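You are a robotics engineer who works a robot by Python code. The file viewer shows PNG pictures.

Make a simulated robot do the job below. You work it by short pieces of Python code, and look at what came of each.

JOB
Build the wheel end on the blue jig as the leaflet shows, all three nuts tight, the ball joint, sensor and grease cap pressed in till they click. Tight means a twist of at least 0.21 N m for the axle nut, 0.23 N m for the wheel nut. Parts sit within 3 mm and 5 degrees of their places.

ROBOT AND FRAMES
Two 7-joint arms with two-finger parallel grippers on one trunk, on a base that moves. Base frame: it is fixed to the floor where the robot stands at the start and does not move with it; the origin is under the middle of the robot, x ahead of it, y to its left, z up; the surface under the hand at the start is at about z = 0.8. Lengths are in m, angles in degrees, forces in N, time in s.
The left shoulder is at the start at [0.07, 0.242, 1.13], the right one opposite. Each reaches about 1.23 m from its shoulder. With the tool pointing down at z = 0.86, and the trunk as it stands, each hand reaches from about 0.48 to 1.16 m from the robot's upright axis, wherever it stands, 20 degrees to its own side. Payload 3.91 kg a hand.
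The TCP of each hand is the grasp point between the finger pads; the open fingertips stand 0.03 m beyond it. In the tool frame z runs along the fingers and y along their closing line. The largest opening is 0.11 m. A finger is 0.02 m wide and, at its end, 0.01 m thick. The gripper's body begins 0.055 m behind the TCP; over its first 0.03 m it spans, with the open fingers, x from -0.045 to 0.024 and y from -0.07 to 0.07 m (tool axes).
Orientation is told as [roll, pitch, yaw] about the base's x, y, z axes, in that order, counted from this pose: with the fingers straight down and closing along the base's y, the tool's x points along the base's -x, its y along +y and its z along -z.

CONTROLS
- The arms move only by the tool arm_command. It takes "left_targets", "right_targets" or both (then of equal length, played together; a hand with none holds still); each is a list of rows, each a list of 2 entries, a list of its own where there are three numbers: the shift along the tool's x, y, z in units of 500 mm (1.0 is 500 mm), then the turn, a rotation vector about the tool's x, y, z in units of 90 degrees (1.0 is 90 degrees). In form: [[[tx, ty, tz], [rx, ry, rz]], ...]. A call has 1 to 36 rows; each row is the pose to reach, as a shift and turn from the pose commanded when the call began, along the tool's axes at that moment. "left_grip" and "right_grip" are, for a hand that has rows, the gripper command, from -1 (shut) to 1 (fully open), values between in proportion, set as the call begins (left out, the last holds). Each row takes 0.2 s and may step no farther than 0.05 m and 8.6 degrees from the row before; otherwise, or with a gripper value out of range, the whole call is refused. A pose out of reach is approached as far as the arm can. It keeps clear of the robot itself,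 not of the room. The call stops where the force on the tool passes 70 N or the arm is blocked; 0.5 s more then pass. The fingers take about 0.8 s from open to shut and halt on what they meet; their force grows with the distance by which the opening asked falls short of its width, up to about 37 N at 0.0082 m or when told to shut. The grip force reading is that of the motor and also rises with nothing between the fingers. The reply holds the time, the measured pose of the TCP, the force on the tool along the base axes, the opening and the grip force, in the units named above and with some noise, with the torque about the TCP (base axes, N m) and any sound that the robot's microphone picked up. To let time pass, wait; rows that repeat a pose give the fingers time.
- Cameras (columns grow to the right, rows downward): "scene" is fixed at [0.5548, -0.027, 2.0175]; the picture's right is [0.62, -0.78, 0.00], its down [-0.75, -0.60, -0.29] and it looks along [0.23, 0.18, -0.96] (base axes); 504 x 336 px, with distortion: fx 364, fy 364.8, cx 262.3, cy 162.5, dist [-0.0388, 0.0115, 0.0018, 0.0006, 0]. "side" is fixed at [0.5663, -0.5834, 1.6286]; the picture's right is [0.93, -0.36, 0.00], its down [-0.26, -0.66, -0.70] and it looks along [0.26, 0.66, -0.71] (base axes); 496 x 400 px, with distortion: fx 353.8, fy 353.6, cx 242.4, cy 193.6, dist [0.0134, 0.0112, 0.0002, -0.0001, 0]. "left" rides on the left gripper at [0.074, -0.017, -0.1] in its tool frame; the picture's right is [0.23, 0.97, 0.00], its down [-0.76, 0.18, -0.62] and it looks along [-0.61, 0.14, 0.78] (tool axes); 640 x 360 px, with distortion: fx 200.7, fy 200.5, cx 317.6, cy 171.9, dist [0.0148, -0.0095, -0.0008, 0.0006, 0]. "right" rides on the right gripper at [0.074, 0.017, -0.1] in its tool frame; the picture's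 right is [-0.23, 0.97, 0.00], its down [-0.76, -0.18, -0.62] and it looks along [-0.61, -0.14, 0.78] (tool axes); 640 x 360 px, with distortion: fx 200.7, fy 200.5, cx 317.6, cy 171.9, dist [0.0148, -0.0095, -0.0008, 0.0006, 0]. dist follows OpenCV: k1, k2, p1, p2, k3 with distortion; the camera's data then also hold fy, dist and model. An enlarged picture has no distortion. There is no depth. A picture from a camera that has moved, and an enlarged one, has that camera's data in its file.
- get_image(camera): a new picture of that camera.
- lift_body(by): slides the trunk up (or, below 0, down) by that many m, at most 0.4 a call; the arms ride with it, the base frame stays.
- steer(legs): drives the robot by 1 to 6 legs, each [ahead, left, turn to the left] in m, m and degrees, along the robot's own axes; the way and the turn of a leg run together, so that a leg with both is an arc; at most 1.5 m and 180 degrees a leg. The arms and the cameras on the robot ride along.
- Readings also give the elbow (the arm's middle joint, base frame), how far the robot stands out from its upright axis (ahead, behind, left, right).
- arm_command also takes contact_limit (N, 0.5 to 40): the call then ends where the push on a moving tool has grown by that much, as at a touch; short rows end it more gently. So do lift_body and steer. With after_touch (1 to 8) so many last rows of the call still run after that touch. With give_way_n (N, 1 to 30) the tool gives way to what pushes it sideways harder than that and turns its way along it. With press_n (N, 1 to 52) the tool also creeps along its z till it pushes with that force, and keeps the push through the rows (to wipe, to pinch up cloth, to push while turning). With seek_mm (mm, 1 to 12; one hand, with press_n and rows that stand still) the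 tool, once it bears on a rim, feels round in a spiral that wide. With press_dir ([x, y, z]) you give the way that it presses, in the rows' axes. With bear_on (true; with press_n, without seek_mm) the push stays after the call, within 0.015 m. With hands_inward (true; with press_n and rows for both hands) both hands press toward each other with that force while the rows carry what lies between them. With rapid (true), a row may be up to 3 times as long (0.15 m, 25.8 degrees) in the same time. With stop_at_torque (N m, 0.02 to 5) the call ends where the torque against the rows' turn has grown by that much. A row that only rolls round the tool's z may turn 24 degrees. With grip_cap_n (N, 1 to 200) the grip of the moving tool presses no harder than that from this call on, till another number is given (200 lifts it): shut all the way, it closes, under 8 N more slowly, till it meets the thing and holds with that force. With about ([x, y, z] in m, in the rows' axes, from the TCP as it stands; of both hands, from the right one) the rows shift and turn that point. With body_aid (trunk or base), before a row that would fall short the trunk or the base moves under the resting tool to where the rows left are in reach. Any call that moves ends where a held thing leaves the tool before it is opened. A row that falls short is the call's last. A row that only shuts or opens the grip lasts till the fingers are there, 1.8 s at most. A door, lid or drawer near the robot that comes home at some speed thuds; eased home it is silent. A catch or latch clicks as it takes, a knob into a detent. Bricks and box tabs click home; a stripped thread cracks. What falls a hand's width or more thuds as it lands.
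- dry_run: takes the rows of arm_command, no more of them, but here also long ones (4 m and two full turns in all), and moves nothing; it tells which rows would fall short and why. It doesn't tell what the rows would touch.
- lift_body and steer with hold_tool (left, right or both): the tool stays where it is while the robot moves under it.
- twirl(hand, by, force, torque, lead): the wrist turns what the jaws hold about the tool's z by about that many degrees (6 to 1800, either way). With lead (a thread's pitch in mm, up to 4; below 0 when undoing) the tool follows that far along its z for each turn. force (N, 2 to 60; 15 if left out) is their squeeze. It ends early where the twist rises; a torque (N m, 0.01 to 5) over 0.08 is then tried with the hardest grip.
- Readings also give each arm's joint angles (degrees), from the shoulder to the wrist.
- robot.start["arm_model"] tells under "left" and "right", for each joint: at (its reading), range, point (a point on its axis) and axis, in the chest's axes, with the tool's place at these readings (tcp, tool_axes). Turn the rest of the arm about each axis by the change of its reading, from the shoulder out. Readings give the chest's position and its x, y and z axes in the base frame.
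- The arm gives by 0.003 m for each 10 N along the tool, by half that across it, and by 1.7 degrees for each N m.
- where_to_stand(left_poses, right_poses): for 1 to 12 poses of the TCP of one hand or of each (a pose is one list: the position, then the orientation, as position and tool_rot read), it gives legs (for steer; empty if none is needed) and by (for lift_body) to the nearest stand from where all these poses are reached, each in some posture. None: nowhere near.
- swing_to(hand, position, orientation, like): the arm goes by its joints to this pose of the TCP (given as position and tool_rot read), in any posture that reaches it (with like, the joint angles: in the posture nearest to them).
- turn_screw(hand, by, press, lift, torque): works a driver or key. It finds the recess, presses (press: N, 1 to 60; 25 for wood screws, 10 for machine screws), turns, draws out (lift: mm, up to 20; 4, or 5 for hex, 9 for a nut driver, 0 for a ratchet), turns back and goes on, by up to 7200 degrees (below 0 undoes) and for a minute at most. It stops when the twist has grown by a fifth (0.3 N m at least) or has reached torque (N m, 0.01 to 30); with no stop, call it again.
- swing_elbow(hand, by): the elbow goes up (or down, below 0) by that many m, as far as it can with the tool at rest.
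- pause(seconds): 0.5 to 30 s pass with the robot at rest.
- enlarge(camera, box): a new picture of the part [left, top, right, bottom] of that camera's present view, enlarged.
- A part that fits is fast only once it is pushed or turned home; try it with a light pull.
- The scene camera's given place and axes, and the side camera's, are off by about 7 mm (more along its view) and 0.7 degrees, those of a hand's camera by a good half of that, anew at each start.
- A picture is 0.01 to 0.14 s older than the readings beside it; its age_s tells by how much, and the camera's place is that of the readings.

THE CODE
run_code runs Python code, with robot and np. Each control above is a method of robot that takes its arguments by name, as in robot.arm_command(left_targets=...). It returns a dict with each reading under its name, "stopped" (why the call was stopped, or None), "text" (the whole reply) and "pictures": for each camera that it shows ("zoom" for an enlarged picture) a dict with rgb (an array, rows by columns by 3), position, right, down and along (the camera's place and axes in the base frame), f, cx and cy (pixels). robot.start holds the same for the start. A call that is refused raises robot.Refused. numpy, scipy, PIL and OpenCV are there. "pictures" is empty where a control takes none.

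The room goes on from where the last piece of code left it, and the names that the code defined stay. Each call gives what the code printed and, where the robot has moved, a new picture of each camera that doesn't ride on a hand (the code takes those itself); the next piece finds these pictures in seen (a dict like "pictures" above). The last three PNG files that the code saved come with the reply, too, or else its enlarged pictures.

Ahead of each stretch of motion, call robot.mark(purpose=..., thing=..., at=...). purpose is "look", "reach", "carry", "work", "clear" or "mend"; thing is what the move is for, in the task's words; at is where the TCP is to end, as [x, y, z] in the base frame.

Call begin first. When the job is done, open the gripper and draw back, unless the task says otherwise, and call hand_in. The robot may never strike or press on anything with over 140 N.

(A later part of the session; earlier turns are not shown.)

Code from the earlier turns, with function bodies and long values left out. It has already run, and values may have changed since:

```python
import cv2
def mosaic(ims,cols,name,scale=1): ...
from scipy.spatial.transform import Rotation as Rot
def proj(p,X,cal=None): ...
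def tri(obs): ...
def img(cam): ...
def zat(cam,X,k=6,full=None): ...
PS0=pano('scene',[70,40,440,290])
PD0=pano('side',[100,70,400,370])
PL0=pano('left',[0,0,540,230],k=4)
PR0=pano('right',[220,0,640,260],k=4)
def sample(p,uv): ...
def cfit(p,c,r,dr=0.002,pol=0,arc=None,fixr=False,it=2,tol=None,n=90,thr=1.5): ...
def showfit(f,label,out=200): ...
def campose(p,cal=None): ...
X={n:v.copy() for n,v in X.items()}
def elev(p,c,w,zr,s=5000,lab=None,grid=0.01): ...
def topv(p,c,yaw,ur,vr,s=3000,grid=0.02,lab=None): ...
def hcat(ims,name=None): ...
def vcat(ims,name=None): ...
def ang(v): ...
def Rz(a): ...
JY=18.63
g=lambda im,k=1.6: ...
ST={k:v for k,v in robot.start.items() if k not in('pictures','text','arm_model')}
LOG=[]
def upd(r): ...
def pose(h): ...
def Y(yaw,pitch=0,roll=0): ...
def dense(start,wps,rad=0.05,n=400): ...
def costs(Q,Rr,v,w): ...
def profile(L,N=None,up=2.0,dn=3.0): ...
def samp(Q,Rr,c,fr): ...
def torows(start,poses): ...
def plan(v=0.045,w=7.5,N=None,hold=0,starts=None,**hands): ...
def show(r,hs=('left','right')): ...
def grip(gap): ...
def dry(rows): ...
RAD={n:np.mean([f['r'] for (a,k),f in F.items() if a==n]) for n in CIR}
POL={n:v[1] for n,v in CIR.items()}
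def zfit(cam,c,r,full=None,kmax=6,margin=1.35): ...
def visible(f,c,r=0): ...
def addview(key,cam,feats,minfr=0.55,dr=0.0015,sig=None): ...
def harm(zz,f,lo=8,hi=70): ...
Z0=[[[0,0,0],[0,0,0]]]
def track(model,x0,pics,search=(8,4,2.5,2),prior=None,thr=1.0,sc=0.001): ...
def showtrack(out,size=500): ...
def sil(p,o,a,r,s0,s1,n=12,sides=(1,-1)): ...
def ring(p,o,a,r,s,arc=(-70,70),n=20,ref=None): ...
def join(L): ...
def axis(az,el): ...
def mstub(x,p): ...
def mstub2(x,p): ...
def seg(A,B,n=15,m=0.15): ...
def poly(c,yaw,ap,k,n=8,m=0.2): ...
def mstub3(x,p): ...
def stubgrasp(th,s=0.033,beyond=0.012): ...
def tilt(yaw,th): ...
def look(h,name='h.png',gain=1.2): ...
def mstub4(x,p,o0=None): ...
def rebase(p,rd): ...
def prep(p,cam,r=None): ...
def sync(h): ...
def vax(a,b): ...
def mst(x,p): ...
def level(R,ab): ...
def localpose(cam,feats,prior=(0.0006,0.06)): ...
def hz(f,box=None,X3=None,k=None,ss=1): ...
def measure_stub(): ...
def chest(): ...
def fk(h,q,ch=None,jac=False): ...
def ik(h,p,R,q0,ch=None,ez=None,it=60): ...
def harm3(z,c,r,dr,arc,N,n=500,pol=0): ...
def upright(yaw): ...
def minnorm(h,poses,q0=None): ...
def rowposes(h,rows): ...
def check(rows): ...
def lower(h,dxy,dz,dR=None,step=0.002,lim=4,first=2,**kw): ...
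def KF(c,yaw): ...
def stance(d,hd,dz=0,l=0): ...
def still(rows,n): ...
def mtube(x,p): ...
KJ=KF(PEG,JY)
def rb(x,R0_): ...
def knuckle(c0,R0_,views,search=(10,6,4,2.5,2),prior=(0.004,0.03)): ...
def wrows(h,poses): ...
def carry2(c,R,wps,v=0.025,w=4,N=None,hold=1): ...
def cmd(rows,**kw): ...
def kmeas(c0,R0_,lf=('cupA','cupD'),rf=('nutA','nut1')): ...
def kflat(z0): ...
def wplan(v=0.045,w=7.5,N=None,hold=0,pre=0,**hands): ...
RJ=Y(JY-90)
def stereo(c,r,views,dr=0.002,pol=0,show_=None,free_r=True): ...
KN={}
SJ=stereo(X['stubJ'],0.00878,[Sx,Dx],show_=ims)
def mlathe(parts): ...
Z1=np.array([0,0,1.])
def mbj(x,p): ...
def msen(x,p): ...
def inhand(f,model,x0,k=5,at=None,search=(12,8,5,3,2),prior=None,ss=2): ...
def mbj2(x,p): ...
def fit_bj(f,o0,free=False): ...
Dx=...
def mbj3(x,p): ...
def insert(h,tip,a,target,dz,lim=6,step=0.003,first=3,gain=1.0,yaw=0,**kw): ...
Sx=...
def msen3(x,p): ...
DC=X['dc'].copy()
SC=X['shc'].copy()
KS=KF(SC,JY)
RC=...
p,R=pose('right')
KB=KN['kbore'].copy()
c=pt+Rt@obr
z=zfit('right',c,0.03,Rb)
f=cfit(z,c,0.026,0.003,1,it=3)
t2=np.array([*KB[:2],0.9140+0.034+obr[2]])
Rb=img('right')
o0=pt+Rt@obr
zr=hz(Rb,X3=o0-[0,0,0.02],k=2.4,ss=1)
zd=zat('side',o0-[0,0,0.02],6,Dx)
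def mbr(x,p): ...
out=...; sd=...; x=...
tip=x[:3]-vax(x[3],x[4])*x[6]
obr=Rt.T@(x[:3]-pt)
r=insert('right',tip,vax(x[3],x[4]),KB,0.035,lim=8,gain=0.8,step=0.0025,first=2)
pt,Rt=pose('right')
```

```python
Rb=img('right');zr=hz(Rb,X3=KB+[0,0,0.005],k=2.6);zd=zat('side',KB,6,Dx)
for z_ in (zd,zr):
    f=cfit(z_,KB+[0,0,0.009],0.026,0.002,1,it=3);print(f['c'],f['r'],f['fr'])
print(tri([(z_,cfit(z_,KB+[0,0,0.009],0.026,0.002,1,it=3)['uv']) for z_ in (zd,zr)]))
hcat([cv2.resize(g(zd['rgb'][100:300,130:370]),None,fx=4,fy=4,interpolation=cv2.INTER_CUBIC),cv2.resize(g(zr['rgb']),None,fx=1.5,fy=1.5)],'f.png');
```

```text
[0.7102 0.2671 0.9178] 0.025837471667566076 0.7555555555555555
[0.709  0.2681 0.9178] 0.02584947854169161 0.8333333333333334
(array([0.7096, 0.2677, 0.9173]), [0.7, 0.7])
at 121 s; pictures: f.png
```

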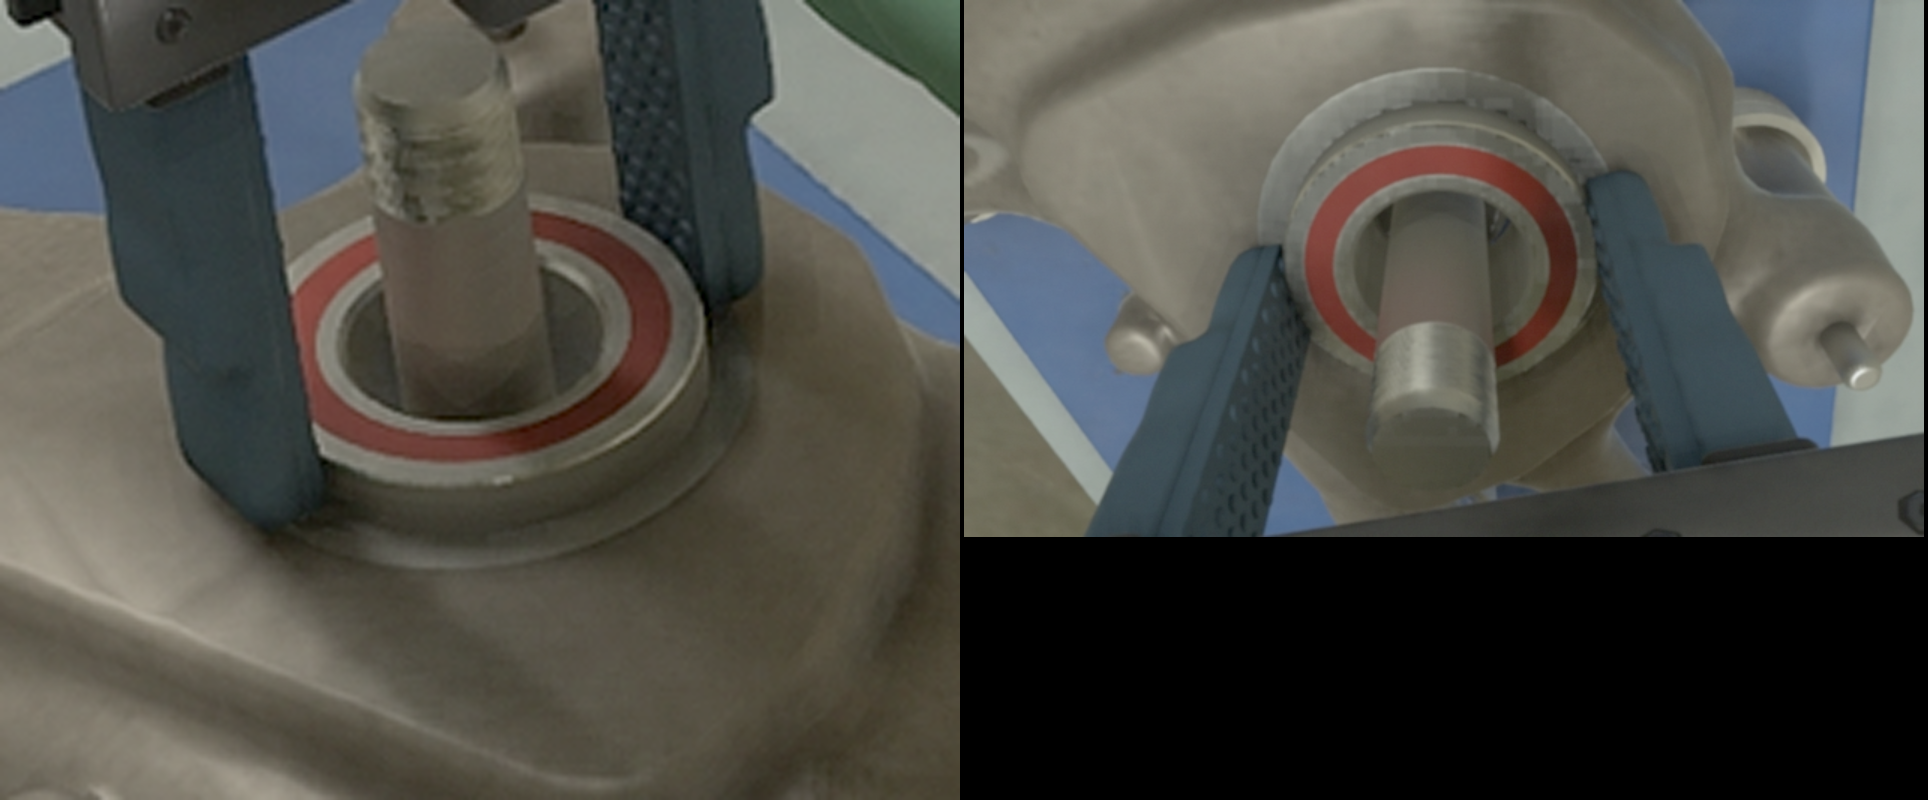

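```python
robot.mark(purpose='work',thing='bearing',at=(pt-[0,0,0.001]).tolist())
pt,Rt=pose('right')
r=cmd({'right_targets':wrows('right',[(pt+[0,-0.001,-0.002*i],Rt) for i in range(1,5)])},contact_limit=16)
pt,Rt=pose('right');print('top above knuckle face',(pt+Rt@obr-KB)*1000)
def mdisc(x,p):
    o=np.array([*DC[:2],0]);R_,z1,z2,rh=x
    arc=(-60,60) if p['cam']!='scene' else (-1,1)
    return join([ring(p,o,Z1,R_,z1,(100,260),30),ring(p,o,Z1,R_,z1,(-50,50),20),ring(p,o,Z1,R_,z2,(-30,30),20),ring(p,o,Z1,rh,DC[2],(100,260),20)])
xd,sd,out=track(mdisc,[0.106,0.829,0.819,0.065],[PD0,PR0],search=(8,5,3,2));print(xd,sd)
ims=showtrack(out,600);ims.append(elev(PD0,DC+(campose(PD0)[1]-DC)*[1,1,0]/np.linalg.norm((campose(PD0)[1]-DC)[:2])*0.106,0.03,(0.79,0.85),8000))
v=KS(0,-0.112,0.82);ims.append(elev(PD0,v,0.03,(0.79,0.85),8000));hcat(ims,'f.png');
```

```text
t 122.6 stopped: stopped in row 4 (right hand): the force on the tool changed by as much as was asked; the commanded pose now lies on the row's line, as far along as the tool got [("right joints allow a turn about the tool's z of", [180.0, -170.0]), ('stops so far', 1), ('stopped in row 4 (right hand)', "the force on the tool changed by as much as was asked; the commanded pose now lies on the row's line, as far along as the tool got")]
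  right [0.7093, 0.2663, 0.9413] [0.2, 0.0, -71.1] F [1.0, 1.7, -1.7] T [0.03, 0.01, 0.02] gap 0.058 35.4 q [76.2, 26.9, -86.7, 115.2, -103.2, 92.3, -4.0]
top above knuckle face [ 0.2197 -0.1494  9.279 ]
[0.1071 0.8286 0.8286 0.065 ] [0.     0.0001 0.0002 0.0001]
at 123 s; pictures: scene, side
```

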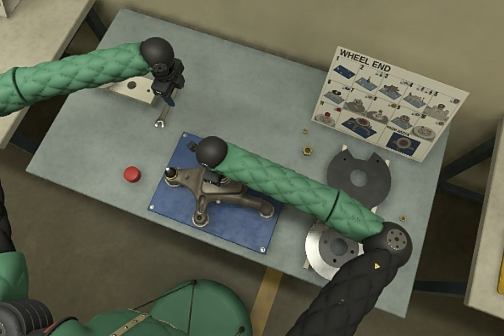

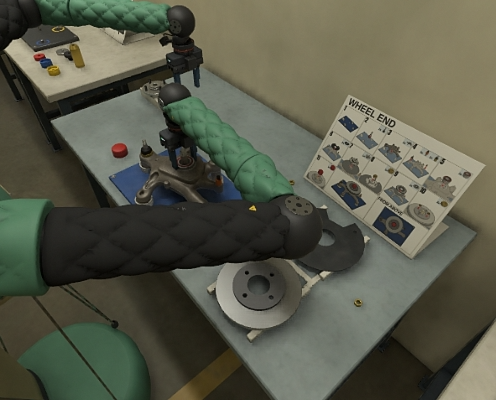

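View /workdir/runs/start0/f.png

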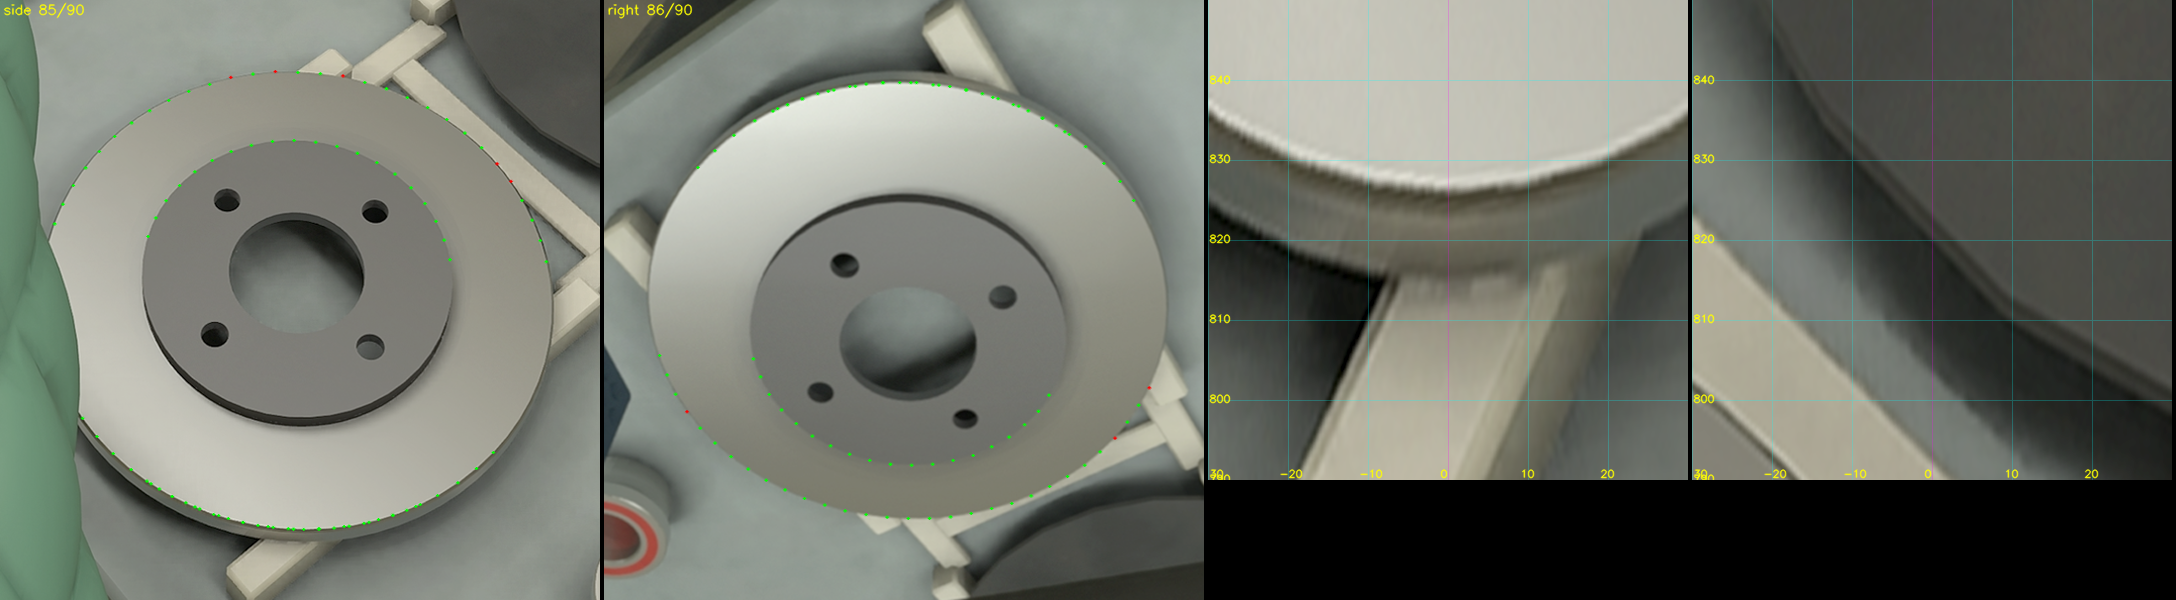

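```python
EU=KJ(1,0,0)-KJ(0,0,0);EV=KJ(0,1,0)-KJ(0,0,0)
def lean(sg,deg):
    R=Rot.from_rotvec(EV*np.radians(deg)).as_matrix()@RJ
    return R if (R[:,2]@EU)*sg>0 else Rot.from_rotvec(-EV*np.radians(deg)).as_matrix()@RJ
RL,RR=lean(1,4),lean(-1,4);print(RL[:,2]@EU,RR[:,2]@EU)
# rim of the shield at v=+-55
for sg in(-1,1):
    for v in(-0.055,0.055):
        us=sg*np.linspace(0.09,0.105,151);I=sample(PS0,proj(PS0,np.array([KS(u,v,SC[2]) for u in us]))[None])[0].mean(1);print(sg,v,round(us[np.argmax(np.gradient(I))]*1000,1))
RC={h:pose(h)[1] for h in('left','right')};pr,_=pose('right')
sl=KS(-0.118,0,0.8405);sr=KS(0.118,0,0.8405)
rows=wplan(left=[(np.array([0.90,0.40,1.04]),None,0.1),(sl+[0,0,0.13],RL,0.08),(sl,RL)],right=[(pr+[0,0,0.10],None,0.03),(sr+[0,0,0.12],RR,0.07),(sr,RR)],pre=2,hold=1)
A=rowposes('left',rows);B=rowposes('right',rows);print(np.round([np.linalg.norm((a[0]-b[0])[:2]) for a,b in zip(A,B)],2));print(np.round([b[0][2] for b in B],3))
ok=check(rows)
```

```text
0.06975647374412527 -0.06975647374412527
-1 -0.055 -97.5
-1 0.055 -96.7
1 -0.055 97.0
1 0.055 96.8
[0.27 0.27 0.27 0.25 0.24 0.24 0.24 0.24 0.23 0.22 0.22 0.21 0.21 0.2  0.2  0.21 0.21 0.23 0.24 0.24 0.24 0.24 0.24]
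[0.941 0.941 0.952 0.985 1.028 1.035 1.029 1.023 1.017 1.011 1.005 0.999 0.993 0.986 0.98  0.974 0.967 0.946 0.906 0.87  0.848 0.84  0.84 ]
left 23 rows; end q [ 78.  -1. -96.  67.  82. -76. -19.] margin [ 80.  22.  51.  42.  74.  26. 135.] elbow end [0.64 0.4  1.13] min z 1.13
right 23 rows; end q [ 69.  60. -82.  85. -96.  77. -66.] margin [ 89.  49.  60.  28.  61.  19. 106.] elbow end [ 0.67 -0.52  1.14] min z 1.12
every row is in reach
at 123 s; pictures: scene, side
```

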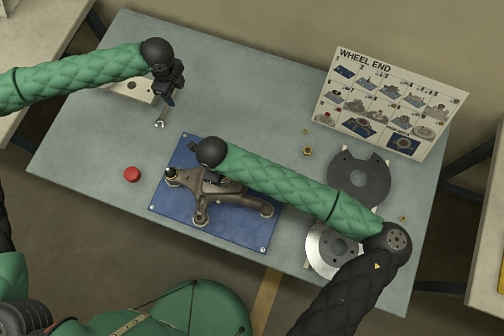

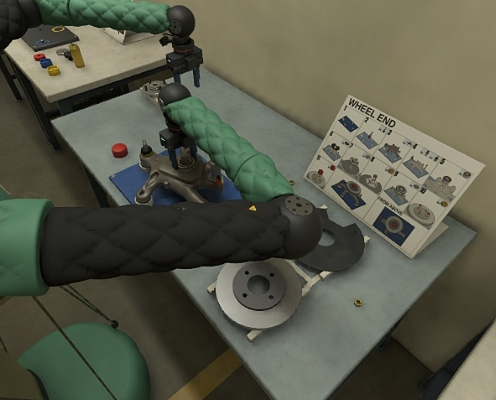

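```python
robot.mark(purpose='reach',thing='dust shield',at=sr.tolist())
r=cmd(rows,left_grip=1,right_grip=1);RC={h:pose(h)[1] for h in('left','right')};print(sl,sr,r['left_elbow'],r['right_elbow'])
def uvw(p,c): d=np.asarray(p)-c;return np.array([d@EU,d@EV,d[2]])*1000
print(uvw(pose('left')[0],SC),uvw(pose('right')[0],SC))
Lc=img('left');Rc=img('right');mosaic([g(i['rgb'],1.4) for i in(Lc,Rc)],2,'h.png',1.5)
ims=[];BRG=stereo(KB+[0,0,0.0085],0.026,[Sx,Dx],pol=1,show_=ims);KB2=stereo(KB,0.036,[Sx,Dx],show_=ims);SJ=stereo(SJ,0.00878,[Sx,Dx],show_=ims);hcat(ims,'f.png');
```

```text
t 128.8 stopped: None [("left joints allow a turn about the tool's z of", [150.0, -190.0]), ("right joints allow a turn about the tool's z of", [240.0, -100.0]), ('stops so far', 1)]
  left [0.9746, 0.0231, 0.8399] [0.1, -3.8, -71.3] F [0.3, 0.2, -0.2] T [0.04, 0.02, -0.02] gap 0.1099 0.0 q [77.7, -0.1, -95.5, 69.3, 81.0, -76.4, -17.9]
  right [1.0485, -0.1993, 0.8429] [0.1, 4.1, -71.6] F [-0.3, -0.9, 0.3] T [0.02, 0.01, 0.01] gap 0.1097 0.1 q [67.6, 60.9, -80.3, 87.7, -97.2, 77.4, -65.1]
[0.9748 0.0258 0.8405] [ 1.0502 -0.1978  0.8405] [0.6377, 0.4104, 1.1279] [0.6639, -0.5242, 1.1375]
[-115.4809   -1.0462   18.3268] [118.8734  -2.0654  21.3268]
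[0.7096 0.2664 0.9179] miss [0.1, 0.1] r [np.float64(25.96), np.float64(25.91)] [np.float64(1.0), np.float64(0.88)]
[0.7097 0.2667 0.9089] miss [0.0, 0.0] r [np.float64(35.99), np.float64(35.9)] [np.float64(1.0), np.float64(0.8)]
[0.7093 0.2654 0.9639] miss [0.0, 0.0] r [np.float64(8.8), np.float64(8.75)] [np.float64(1.0), np.float64(0.91)]
at 129 s; pictures: scene, side, h.png, f.png
```

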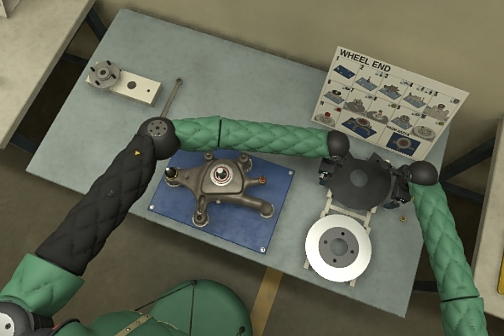

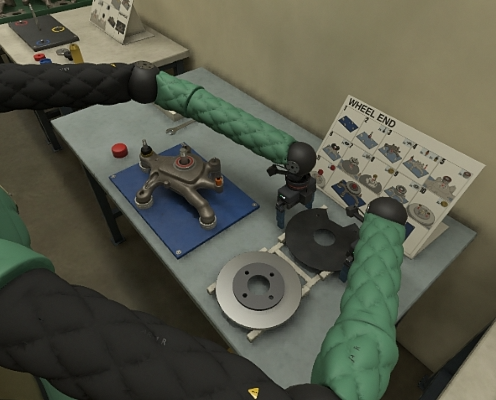

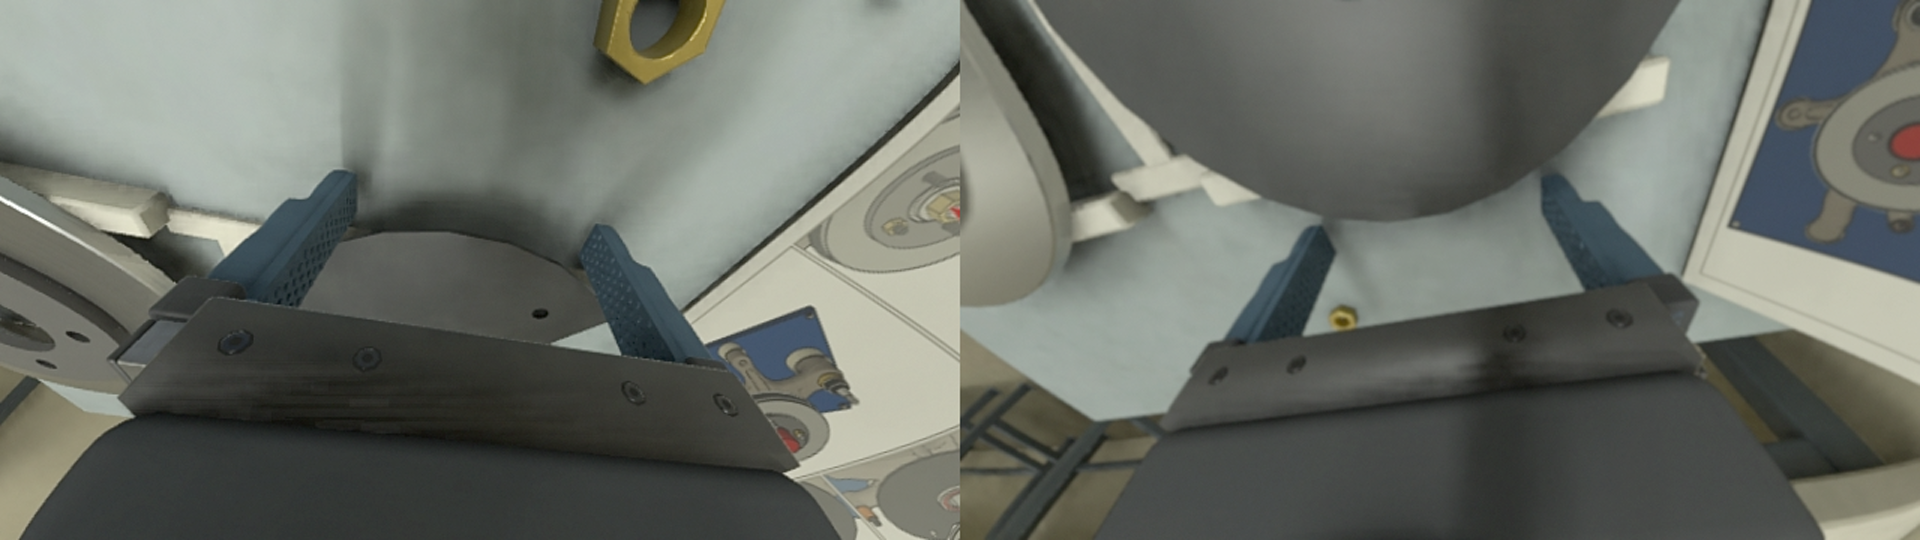

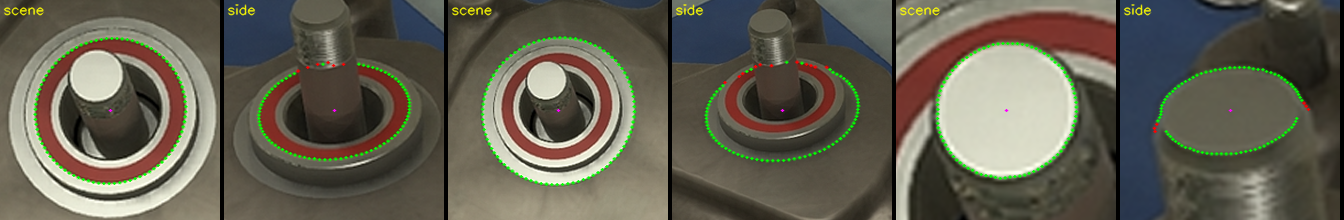

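```python
rows=wplan(left=[(KS(-0.105,0,0.840),RL)],right=[(KS(0.105,0,0.840),RR)],N=4,hold=2)
r=cmd(rows)
def fuv(): 
    for h in('left','right'):
        f=np.array(LOG[-1].get(h+'_mean force',ST[h+'_ft_force']));print(h,'F uvz',np.round([f@EU,f@EV,f[2]],1),end=' ')
    print()
fuv();print(uvw(pose('left')[0],SC),uvw(pose('right')[0],SC))
```

```text
t 130.0 stopped: None [('left_mean force', [-4.36, 10.69, 0.67]), ('right_mean force', [3.6, -10.37, 2.17]), ("left joints allow a turn about the tool's z of", [150.0, -190.0]), ("right joints allow a turn about the tool's z of", [240.0, -100.0]), ('stops so far', 1)]
  left [0.9791, 0.0163, 0.8382] [0.0, -3.4, -71.4] F [-4.7, 11.8, 1.5] T [0.2, 0.08, -0.06] gap 0.11 0.7 q [78.4, -1.4, -96.7, 67.7, 82.2, -76.1, -18.2]
  right [1.0461, -0.188, 0.8402] [0.1, 3.7, -71.8] F [2.7, -11.4, 2.1] T [-0.19, -0.07, -0.04] gap 0.1099 1.1 q [68.4, 60.2, -81.6, 87.9, -97.5, 77.1, -63.7]
left F uvz [-11.5  -0.7   0.7] right F uvz [11.   0.1  2.2] 
[-107.5997    1.0457   16.6268] [107.3988  -0.7298  18.6268]
at 130 s; pictures: scene, side
```

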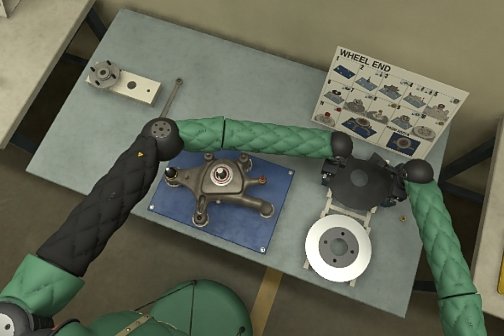

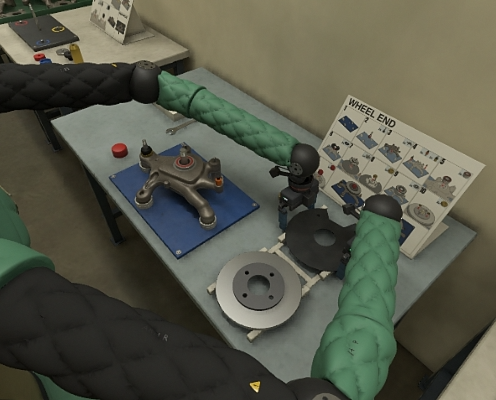

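```python
def both(fn,n):
    return {h+'_targets':wrows(h,[(pose(h)[0]+fn(i,sg),pose(h)[1]) for i in range(n)]) for h,sg in(('left',1),('right',-1))}
sq=[0.0016,0.0032,0.0032,0.0032,0.0032,0.0032,0.0032,0.0032,0.0032];lf=[0,0,0.002,0.007,0.013,0.016,0.016,0.016,0.016]
p0={h:pose(h)[0] for h in('left','right')}
robot.mark(purpose='carry',thing='dust shield',at=KJ(0.108,0,0.93).tolist())
r=cmd(both(lambda i,sg:EU*sg*sq[i]+[0,0,lf[i]],9));fuv();print(uvw(pose('left')[0],SC),uvw(pose('right')[0],SC))
SM={n:Rz(-JY)@(X[n]-SC) for n in('shc','sh1','sh2')};SR=dict(shc=0.031,sh1=0.0047,sh2=0.0047)
def partpose(M_,R_,c0,R0_,views,search=(10,6,4,2.5,2),prior=(0.004,0.01),size=250):
    pics=[]
    for f,ns in views:
        for n in ns:
            c=c0+R0_@M_[n]
            if not visible(f,c): continue
            z=zfit(f['cam'],c,R_[n]+0.002,f);z['dp']=f.get('dp',np.zeros(6));z['n']=n;z['ss']=1 if f['cam'] in('scene','side') else 2.5;pics.append(z)
    def m(x,p):
        R=rb(x,R0_);return ring(p,x[:3]+R@M_[p['n']],R[:,2],R_[p['n']],0,(-180,174),60 if R_[p['n']]>0.02 else 30)
    x,sd,out=track(m,[*c0,0,0,0],pics,search=search,prior=np.array([prior[0]]*3+[prior[1]]*3))
    R=rb(x,R0_);print('part',x[:3],'tilt',np.round(np.degrees(R[:2,2]),2),'yaw-JY',round(ang(R[:,0])-JY,2),'sd',np.round(sd*1000,2))
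    return x[:3],R,showtrack(out,size)
sc,sR,ims=partpose(SM,SR,SC+[0,0,0.015],Rz(JY),[(Sx,SM),(Dx,SM)]);hcat(ims,'f.png');print(uvw(sc,SC))
```

```text
t 131.9 stopped: None [('left_mean force', [-7.52, 18.49, -0.91]), ('right_mean force', [7.63, -18.25, -1.14]), ("left joints allow a turn about the tool's z of", [150.0, -190.0]), ("right joints allow a turn about the tool's z of", [230.0, -100.0]), ('stops so far', 1)]
  left [0.979, 0.0158, 0.8526] [-0.2, -3.4, -71.6] F [-8.5, 17.6, -0.5] T [0.32, 0.17, -0.15] gap 0.11 0.8 q [79.1, -1.1, -95.9, 68.3, 82.6, -77.1, -18.3]
  right [1.0463, -0.1879, 0.8548] [0.1, 3.2, -72.1] F [7.9, -17.9, -1.4] T [-0.32, -0.21, -0.17] gap 0.1099 1.3 q [69.3, 60.5, -81.3, 88.8, -97.7, 78.6, -62.9]
left F uvz [-19.9  -1.2  -0.9] right F uvz [19.7  1.4 -1.1] 
[-107.1578    0.7912   31.0268] [107.3679  -0.5083  33.2268]
part [ 1.0139 -0.0868  0.8361] tilt [0.29 0.19] yaw-JY -0.33 sd [0.07 0.06 0.12 1.47 1.47 1.  ]
[ 1.1593  1.0699 14.5221]
at 132 s; pictures: scene, side, f.png
```

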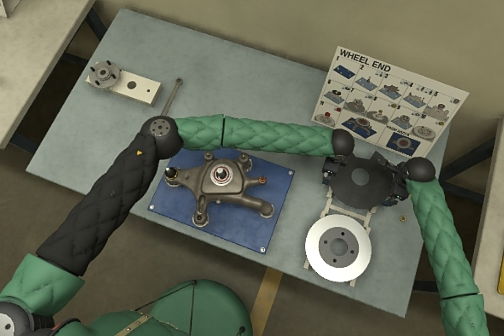

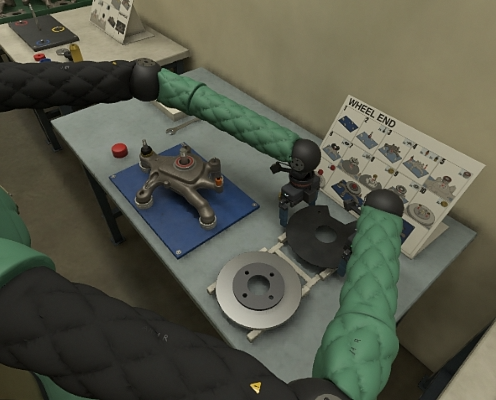

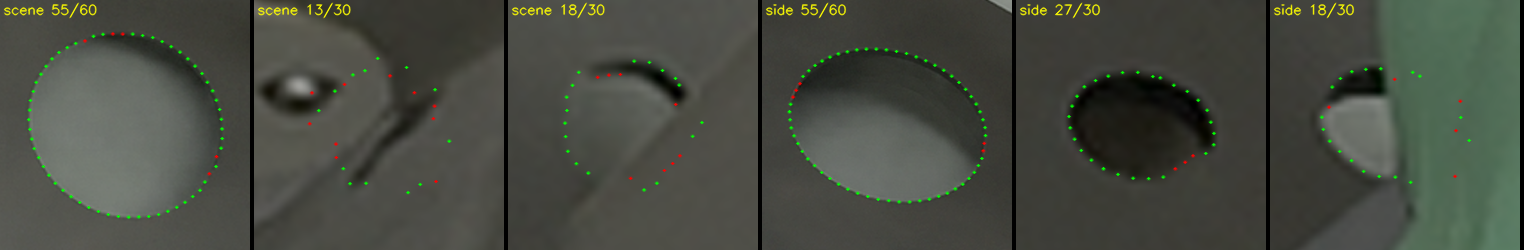

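```python
KYW=JY+0.2;ST_=np.array([*(0.5*(BRG+KB2))[:2],0.912])
rows,P=carry2(sc,sR,[(np.array([sc[0]-0.03,sc[1]+0.035,1.0]),None,0.12),(np.array([*ST_[:2],1.0]),Rz(KYW),0.022),(np.array([*ST_[:2],0.93]),Rz(KYW))],v=0.024)
print(np.array([np.r_[uvw(c,ST_)] for c,_ in P]).round(0).T)
if check(rows):
    r=cmd(rows);fuv()
    sc,sR,ims=partpose(SM,SR,np.array([*ST_[:2],0.93]),Rz(KYW),[(Sx,SM),(Dx,SM)]);print(uvw(sc,ST_))
    Lc=img('left');Rc=img('right');vcat([hcat(ims),hcat([g(i['rgb'],1.4) for i in(Lc,Rc)])],'f.png')
```

```text
[[431. 428. 423. 417. 409. 399. 386. 371. 352. 332. 311. 290. 268. 246. 225. 203. 181. 160. 138. 116.  95.  73.  51.  30.   8.   0.   0.   0.   0.   0.   0.]
 [175. 174. 172. 169. 166. 162. 157. 151. 143. 135. 127. 118. 109. 100.  91.  83.  74.  65.  56.  47.  38.  30.  21.  12.   3.   0.   0.   0.   0.   0.   0.]
 [-72. -61. -42. -20.   2.  23.  42.  58.  70.  79.  85.  88.  88.  88.  88.  88.  88.  88.  88.  88.  88.  88.  88.  88.  85.  65.  44.  30.  21.  18.  18.]]
left 31 rows; end q [ 83.  51. -94. 123.  82. -81. -15.] margin [ 82.  22.  51.  20.  76.  30. 153.] elbow end [0.36 0.77 1.2 ] min z 1.14
right 31 rows; end q [  74.   38.  -84.  119. -103.   89.  -12.] margin [ 92.  61.  63.  24.  61.  22. 109.] elbow end [ 0.77 -0.34  1.12] min z 1.12
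every row is in reach
t 138.3 stopped: None [("left joints allow a turn about the tool's z of", [150.0, -190.0]), ("right joints allow a turn about the tool's z of", [190.0, -160.0]), ('stops so far', 1)]
  left [0.6724, 0.3715, 0.9479] [0.6, -2.9, -71.0] F [-8.6, 22.3, -0.9] T [0.46, -0.03, -0.15] gap 0.11 0.9 q [83.1, 50.2, -94.0, 124.3, 80.7, -81.7, -13.5]
  right [0.7438, 0.1675, 0.9466] [-0.2, 2.5, -71.6] F [9.1, -22.1, -1.5] T [-0.47, 0.0, -0.27] gap 0.1099 1.4 q [74.6, 39.0, -84.2, 120.3, -102.2, 89.9, -10.8]
left F uvz [-23.9  -1.   -0.9] right F uvz [23.8  1.6 -1.5] 
part [0.71   0.2705 0.9257] tilt [ 0.38 -0.93] yaw-JY 0.25 sd [0.07 0.08 0.17 2.12 2.82 1.32]
[-3.6016  1.5625 13.6592]
at 138 s; pictures: scene, side, f.png
```

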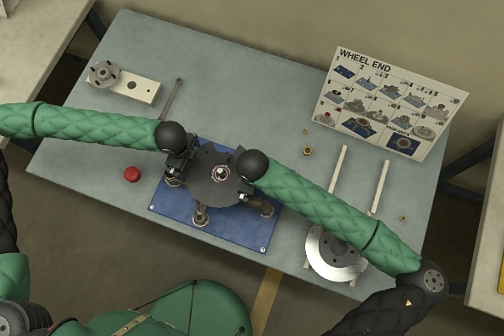

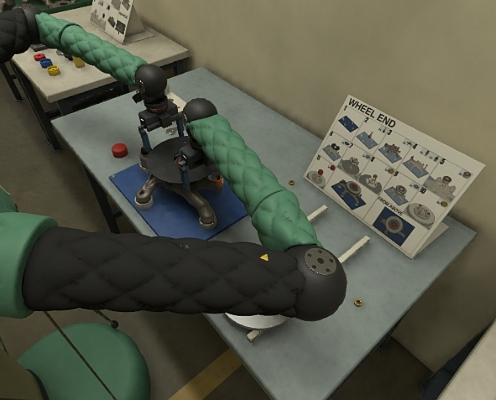

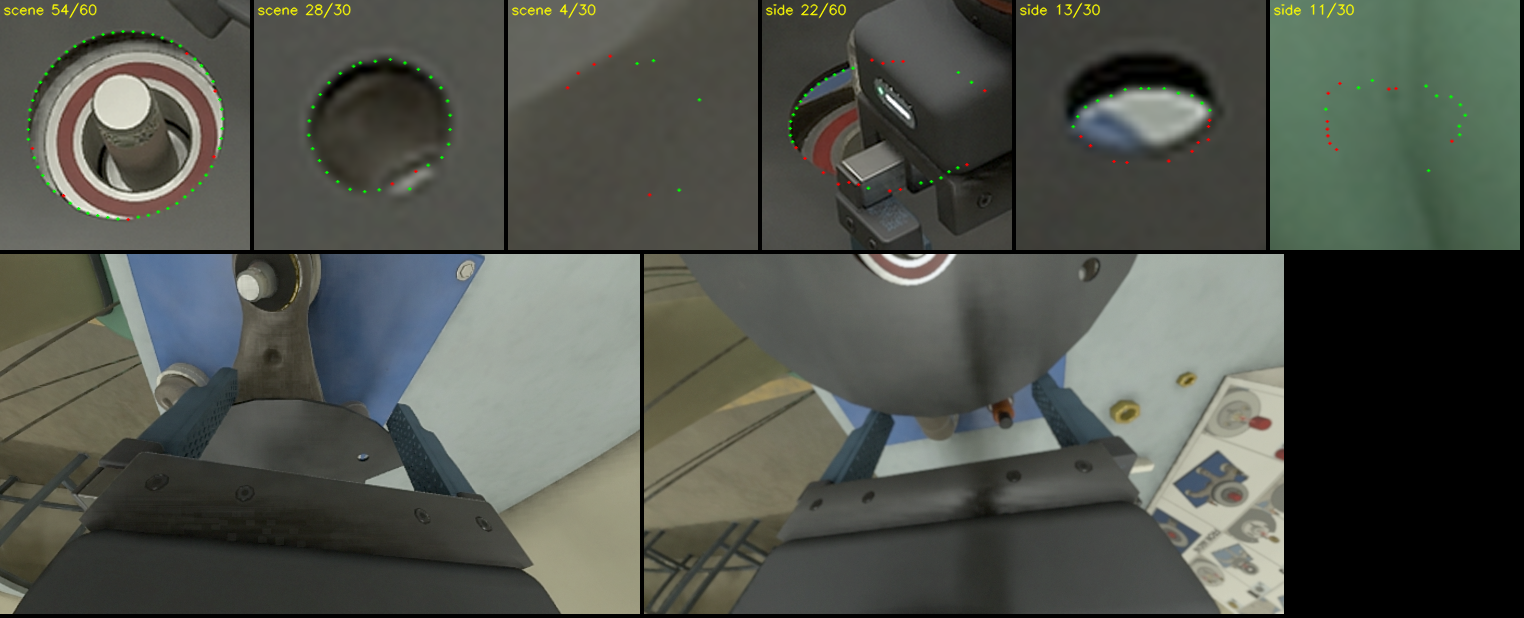

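```python
X['brgJ']=BRG.copy();RAD['brgJ']=0.026;POL['brgJ']=1
def shield_meas(zl0=0.0165,zr0=0.0187):
    pl,pr=pose('left')[0],pose('right')[0];zl,zr=pl[2]-zl0,pr[2]-zr0;zc=(zl+zr)/2;sl_=(zr-zl)/0.215
    c0=np.array([*((pl+pr)/2+0.0011*EU+0.0009*EV)[:2],zc]);zof=lambda c:zc+sl_*((c-c0)@EU);ims=[];o={}
    fr=localpose('right',['nutA','nut1']);fl=img('left')
    for nm,f,n in(('S',Sx,'shc'),('S',Sx,'sh1'),('R',fr,'sh2'),('L',fl,'sh1'),('D',Dx,'sh1')):
        c=c0+Rz(KYW)@SM[n];c[2]=zof(c)
        if not visible(f,c): continue
        z=zfit(f['cam'],c,SR[n]+0.003,f);z['dp']=f.get('dp',np.zeros(6));ft=cfit(z,c,SR[n],0.002,it=3,fixr=True)
        if ft is None: continue
        tg={'shc':BRG,'sh1':KN['kp1'],'sh2':KN['kp2']}[n];o[nm,n]=ft['c'];print(nm,n,'vs target uvz',np.round(uvw(ft['c'],tg),1),round(ft['fr'],2));ims.append(showfit(ft,nm+n,300))
    print('arm estimate',np.round(uvw(c0,BRG),1),'slope deg',round(np.degrees(sl_),2));hcat(ims,'f.png');return o,c0,sl_
o,c0,sl_=shield_meas()
```

```text
right ['nutA', 'nut1'] dp [-0.19 -0.76 -0.03] [ 0.019 -0.007 -0.047] res [ 0.   0.5 -0.1 -0.8]
S shc vs target uvz [-2.9  0.7 11.7] 0.78
S sh1 vs target uvz [-2.3  0.9 11.5] 0.92
R sh2 vs target uvz [-2.6  0.6  9.4] 0.97
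L sh1 vs target uvz [-4.1 -1.1 11.5] 0.89
D sh1 vs target uvz [-1.7  0.5 11.5] 0.78
arm estimate [-2.3  0.5 11.7] slope deg -0.93
at 138 s; pictures: f.png
```

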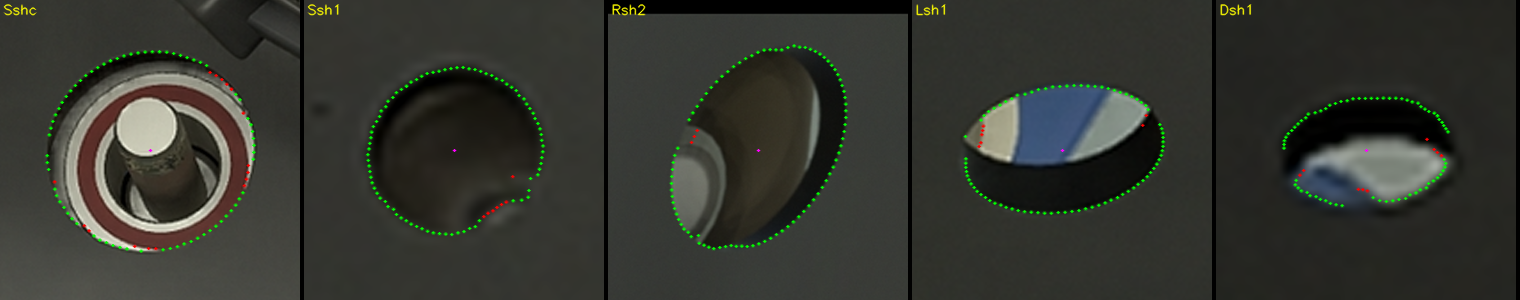

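```python
def down2(du,dv,dzl,dzr,dz,step=0.002,first=2,lim=4,yaw=0):
    n=int(np.ceil(dz/step));c=(pose('left')[0]+pose('right')[0])/2;rows={}
    for h,e in(('left',dzl),('right',dzr)):
        p,R=pose(h);P=[]
        for i in range(1,n+1):
            k=min(1,i/first);P.append((c+Rz(yaw*k)@(p-c)+(EU*du+EV*dv+[0,0,e])*k-[0,0,dz*i/n],Rz(yaw*k)@R))
        rows[h+'_targets']=wrows(h,P)
    return cmd(rows,**({'contact_limit':lim} if lim else {}))
RCs={h:RC[h].copy() for h in RC}
r=down2(0.0024,-0.0006,-0.0015,0.0015,0.021,lim=5);RC=RCs;fuv()
print('plate top z',pose('left')[0][2]-0.0165,pose('right')[0][2]-0.0187)
o,c0,sl_=shield_meas()
```

```text
t 141.2 stopped: stopped in row 11 (left hand): the force on the tool changed by as much as was asked; the commanded pose now lies on the row's line, as far along as the tool got [("left joints allow a turn about the tool's z of", [160.0, -190.0]), ("right joints allow a turn about the tool's z of", [190.0, -160.0]), ('stops so far', 1), ('stopped in row 11 (left hand)', "the force on the tool changed by as much as was asked; the commanded pose now lies on the row's line, as far along as the tool got")]
  left [0.6746, 0.3695, 0.9287] [0.5, -3.1, -71.1] F [-0.8, 1.5, 0.7] T [0.04, 0.03, -0.04] gap 0.11 0.2 q [81.5, 49.8, -94.9, 123.6, 78.8, -80.4, -13.5]
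  right [0.7431, 0.1656, 0.9285] [-0.3, 2.7, -71.5] F [0.3, -1.1, -1.0] T [-0.04, -0.01, -0.03] gap 0.1098 0.3 q [73.2, 39.3, -85.0, 119.9, -103.8, 88.8, -11.5]
left F uvz [-1.7 -0.3  0.7] right F uvz [ 1.1 -0.1 -1. ] 
plate top z 0.9122 0.9097999999999999
right ['nutA', 'nut1'] dp [ 0.81  0.36 -0.32] [-0.021  0.033  0.005] res [ 0.5  0.3 -0.3 -0.2]
S shc vs target uvz [-0.4  0.7 -6.9] 0.61
S sh1 vs target uvz [ 0.   0.6 -7.5] 0.64
R sh2 vs target uvz [-0.4  0.7 -9. ] 0.57
L sh1 vs target uvz [-0.3  0.7 -7.5] 0.73
D sh1 vs target uvz [ 0.4  0.3 -7.5] 0.71
arm estimate [-0.3  0.6 -6.9] slope deg -0.64
at 141 s; pictures: scene, side, f.png
```

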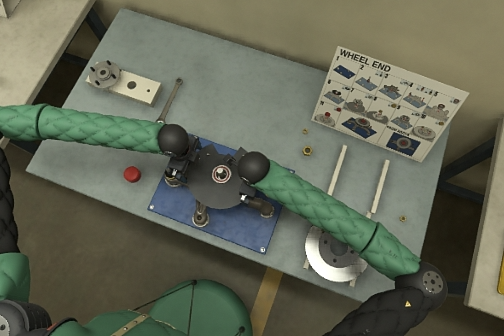

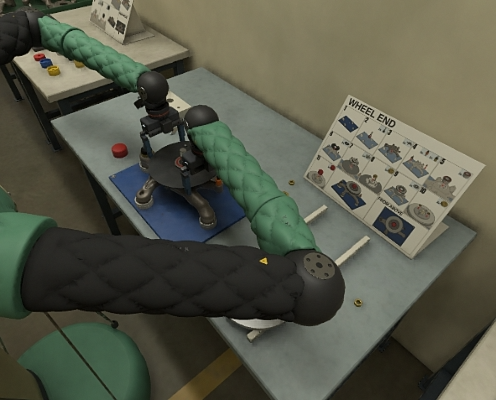

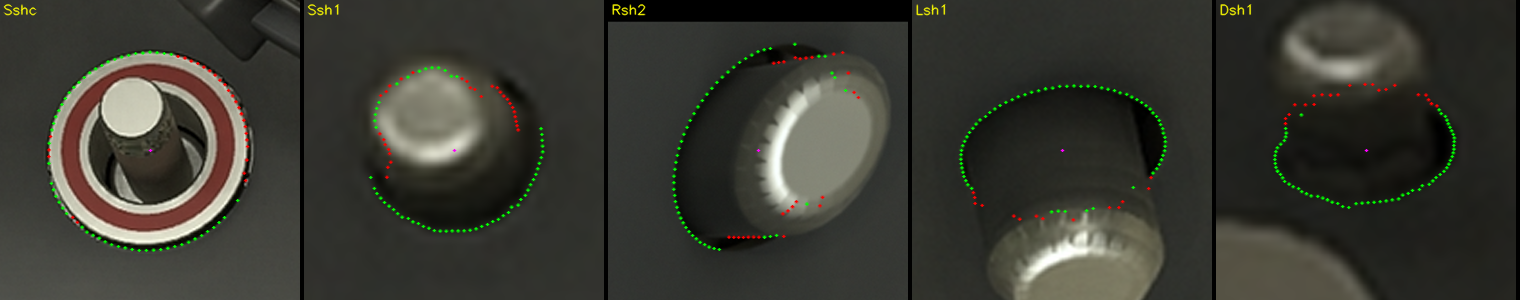

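```python
NY={}
ims=[]
for n,ap in(('nutA',0.015),('nut1',0.0085),('nut2',0.0085)):
    best=None
    for y0 in(0,20,40):
        x,sd,out=track(lambda x,p:poly([x[0],x[1],X[n][2]],x[2],x[3],6,6),[*X[n][:2],np.radians(y0),ap],[PS0],search=(4,3,2),prior=np.array([.0005,.0005,1,.0003]))
        if best is None or out[0][2].sum()>best[1][0][2].sum(): best=(x,out)
    x,out=best;NY[n]=np.degrees(x[2])%60;print(n,x[:2],'flat normal',NY[n],x[3],X[n]);ims+=showtrack(out,300)
HUB=X['hub'].copy()
def mhub0(x,p):
    o=np.array([x[0],x[1],0]);zb,rb_,zp,rp,zf,rf=x[2:8]
    return join([ring(p,o,Z1,rb_,zp,(-50,50),16),ring(p,o,Z1,rp,zf,(-15,50) if p['cam']=='side' else (-50,50),16),ring(p,o,Z1,rf,zf,(120,240),20),ring(p,o,Z1,rb_,zb,(120,240),14)])
zh=zat('scene',HUB,6,Sx)
x,sd,out=track(mhub0,[*HUB[:2],0.8613,0.023,0.8545,0.0275,0.8485,0.058],[PD0,PL0,zh],search=(4,3,2));print(x,sd,HUB)
ims+=showtrack(out,450);hcat(ims,'f.png');
```

```text
nutA [0.9827 0.1131] flat normal 32.0964754091211 0.014602866412412855 [0.9829 0.1133 0.8146]
nut1 [1.0396 0.1658] flat normal 59.85468571632551 0.008749562827866536 [1.0394 0.1657 0.8064]
nut2 [ 0.9949 -0.284 ] flat normal 10.689332785624151 0.008028218763892613 [ 0.9952 -0.2842  0.8064]
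[0.7345 0.8826 0.862  0.0216 0.8514 0.0284 0.8495 0.057 ] [0.0001 0.0002 0.0002 0.0002 0.0003 0.0003 0.0002 0.0002] [0.7342 0.8817 0.8616]
at 141 s; pictures: none, as the robot has not moved
```

View /workdir/runs/start0/f.png

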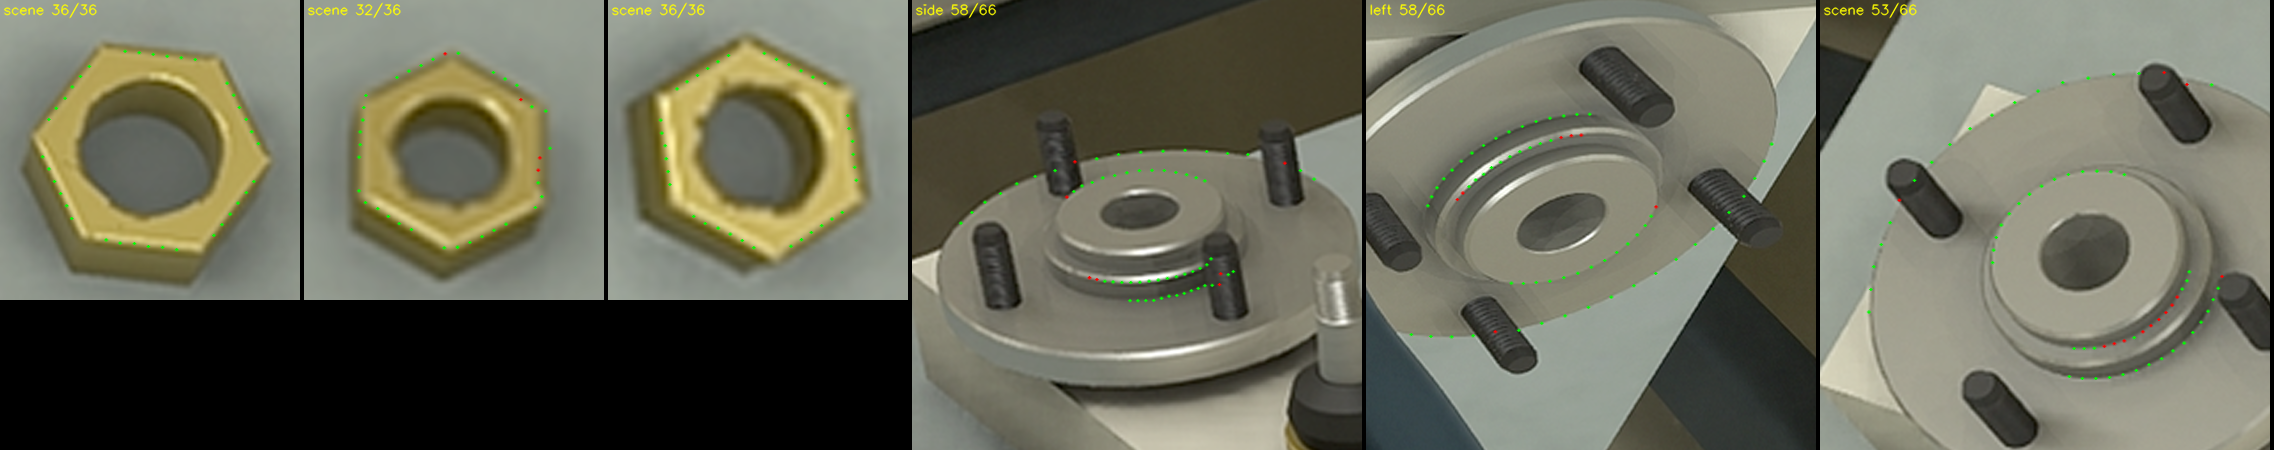

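```python
RC={h:pose(h)[1] for h in('left','right')};pl,_=pose('left');pr,_=pose('right')
RH=Y(JY-45);RN=Y(NY['nutA']-90);hh=np.array([0.7344,0.8822,0.935]);hn=np.array([*X['nutA'][:2],0.885])
rows=wplan(left=[(pl-EU*0.005+[0,0,0.003],RL,0.003),(pl-EU*0.007+[0,0,0.085],None,0.03),(hh+[0,0,0.03],RH,0.03),(hh,RH)],
           right=[(pr+EU*0.004+[0,0,0.003],RR,0.003),(pr+EU*0.005+[0,0,0.07],None,0.03),(hn+[0,0,0.04],RN,0.04),(hn,RN)],hold=1)
for h in('left','right'): print(np.array([uvw(p,ST_) for p,_ in rowposes(h,rows)])[:8].round(0).T)
if check(rows):
    robot.mark(purpose='clear',thing='dust shield; on to the hub and the axle nut',at=hh.tolist())
    r=cmd(rows);RC={h:pose(h)[1] for h in('left','right')}
    Lc=img('left');Rc=img('right');mosaic([g(i['rgb'],1.3) for i in(Lc,Rc)],2,'h.png',1.5)
    zd=zat('side',ST_,3.5,Dx);zs=zat('scene',ST_,4,Sx);hcat([cv2.resize(g(z['rgb']),None,fx=1.8,fy=1.8) for z in(zd,zs)],'f.png')
```

```text
[[-114. -115. -124. -161. -198. -236. -274. -311.]
 [  -0.   -0.    4.   21.   39.   57.   75.   94.]
 [  24.   56.   95.   97.   93.   89.   85.   81.]]
[[109. 111. 111. 117. 128. 140. 151. 162.]
 [ -1.  -1.  -0.   9.  29.  48.  68.  88.]
 [ 19.  36.  59.  79.  76.  69.  63.  56.]]
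left 18 rows; end q [ 82.  64. -92.  78.  89. -80. -29.] margin [ 84.  74.  53.  20.  75.  31. 143.] elbow end [0.25 0.82 1.21] min z 1.19
right 18 rows; end q [  75.   38.  -86.   90. -102.   85.  -53.] margin [ 93.  61.  61.  24.  60.  24. 119.] elbow end [ 0.77 -0.34  1.13] min z 1.12
every row is in reach
t 145.8 stopped: None [("left joints allow a turn about the tool's z of", [140.0, -200.0]), ("right joints allow a turn about the tool's z of", [230.0, -120.0]), ('stops so far', 1)]
  left [0.7342, 0.8789, 0.9365] [-0.1, -0.1, -26.6] F [0.1, -0.3, 0.3] T [0.03, 0.01, 0.02] gap 0.1099 0.0 q [82.5, 64.8, -91.3, 80.1, 88.1, -81.0, -28.3]
  right [0.984, 0.1126, 0.8866] [0.1, 0.3, -57.9] F [0.3, -0.5, 0.4] T [-0.01, -0.05, -0.02] gap 0.1097 0.0 q [74.6, 39.3, -85.0, 91.4, -102.3, 84.8, -52.8]
at 146 s; pictures: scene, side, h.png, f.png
```

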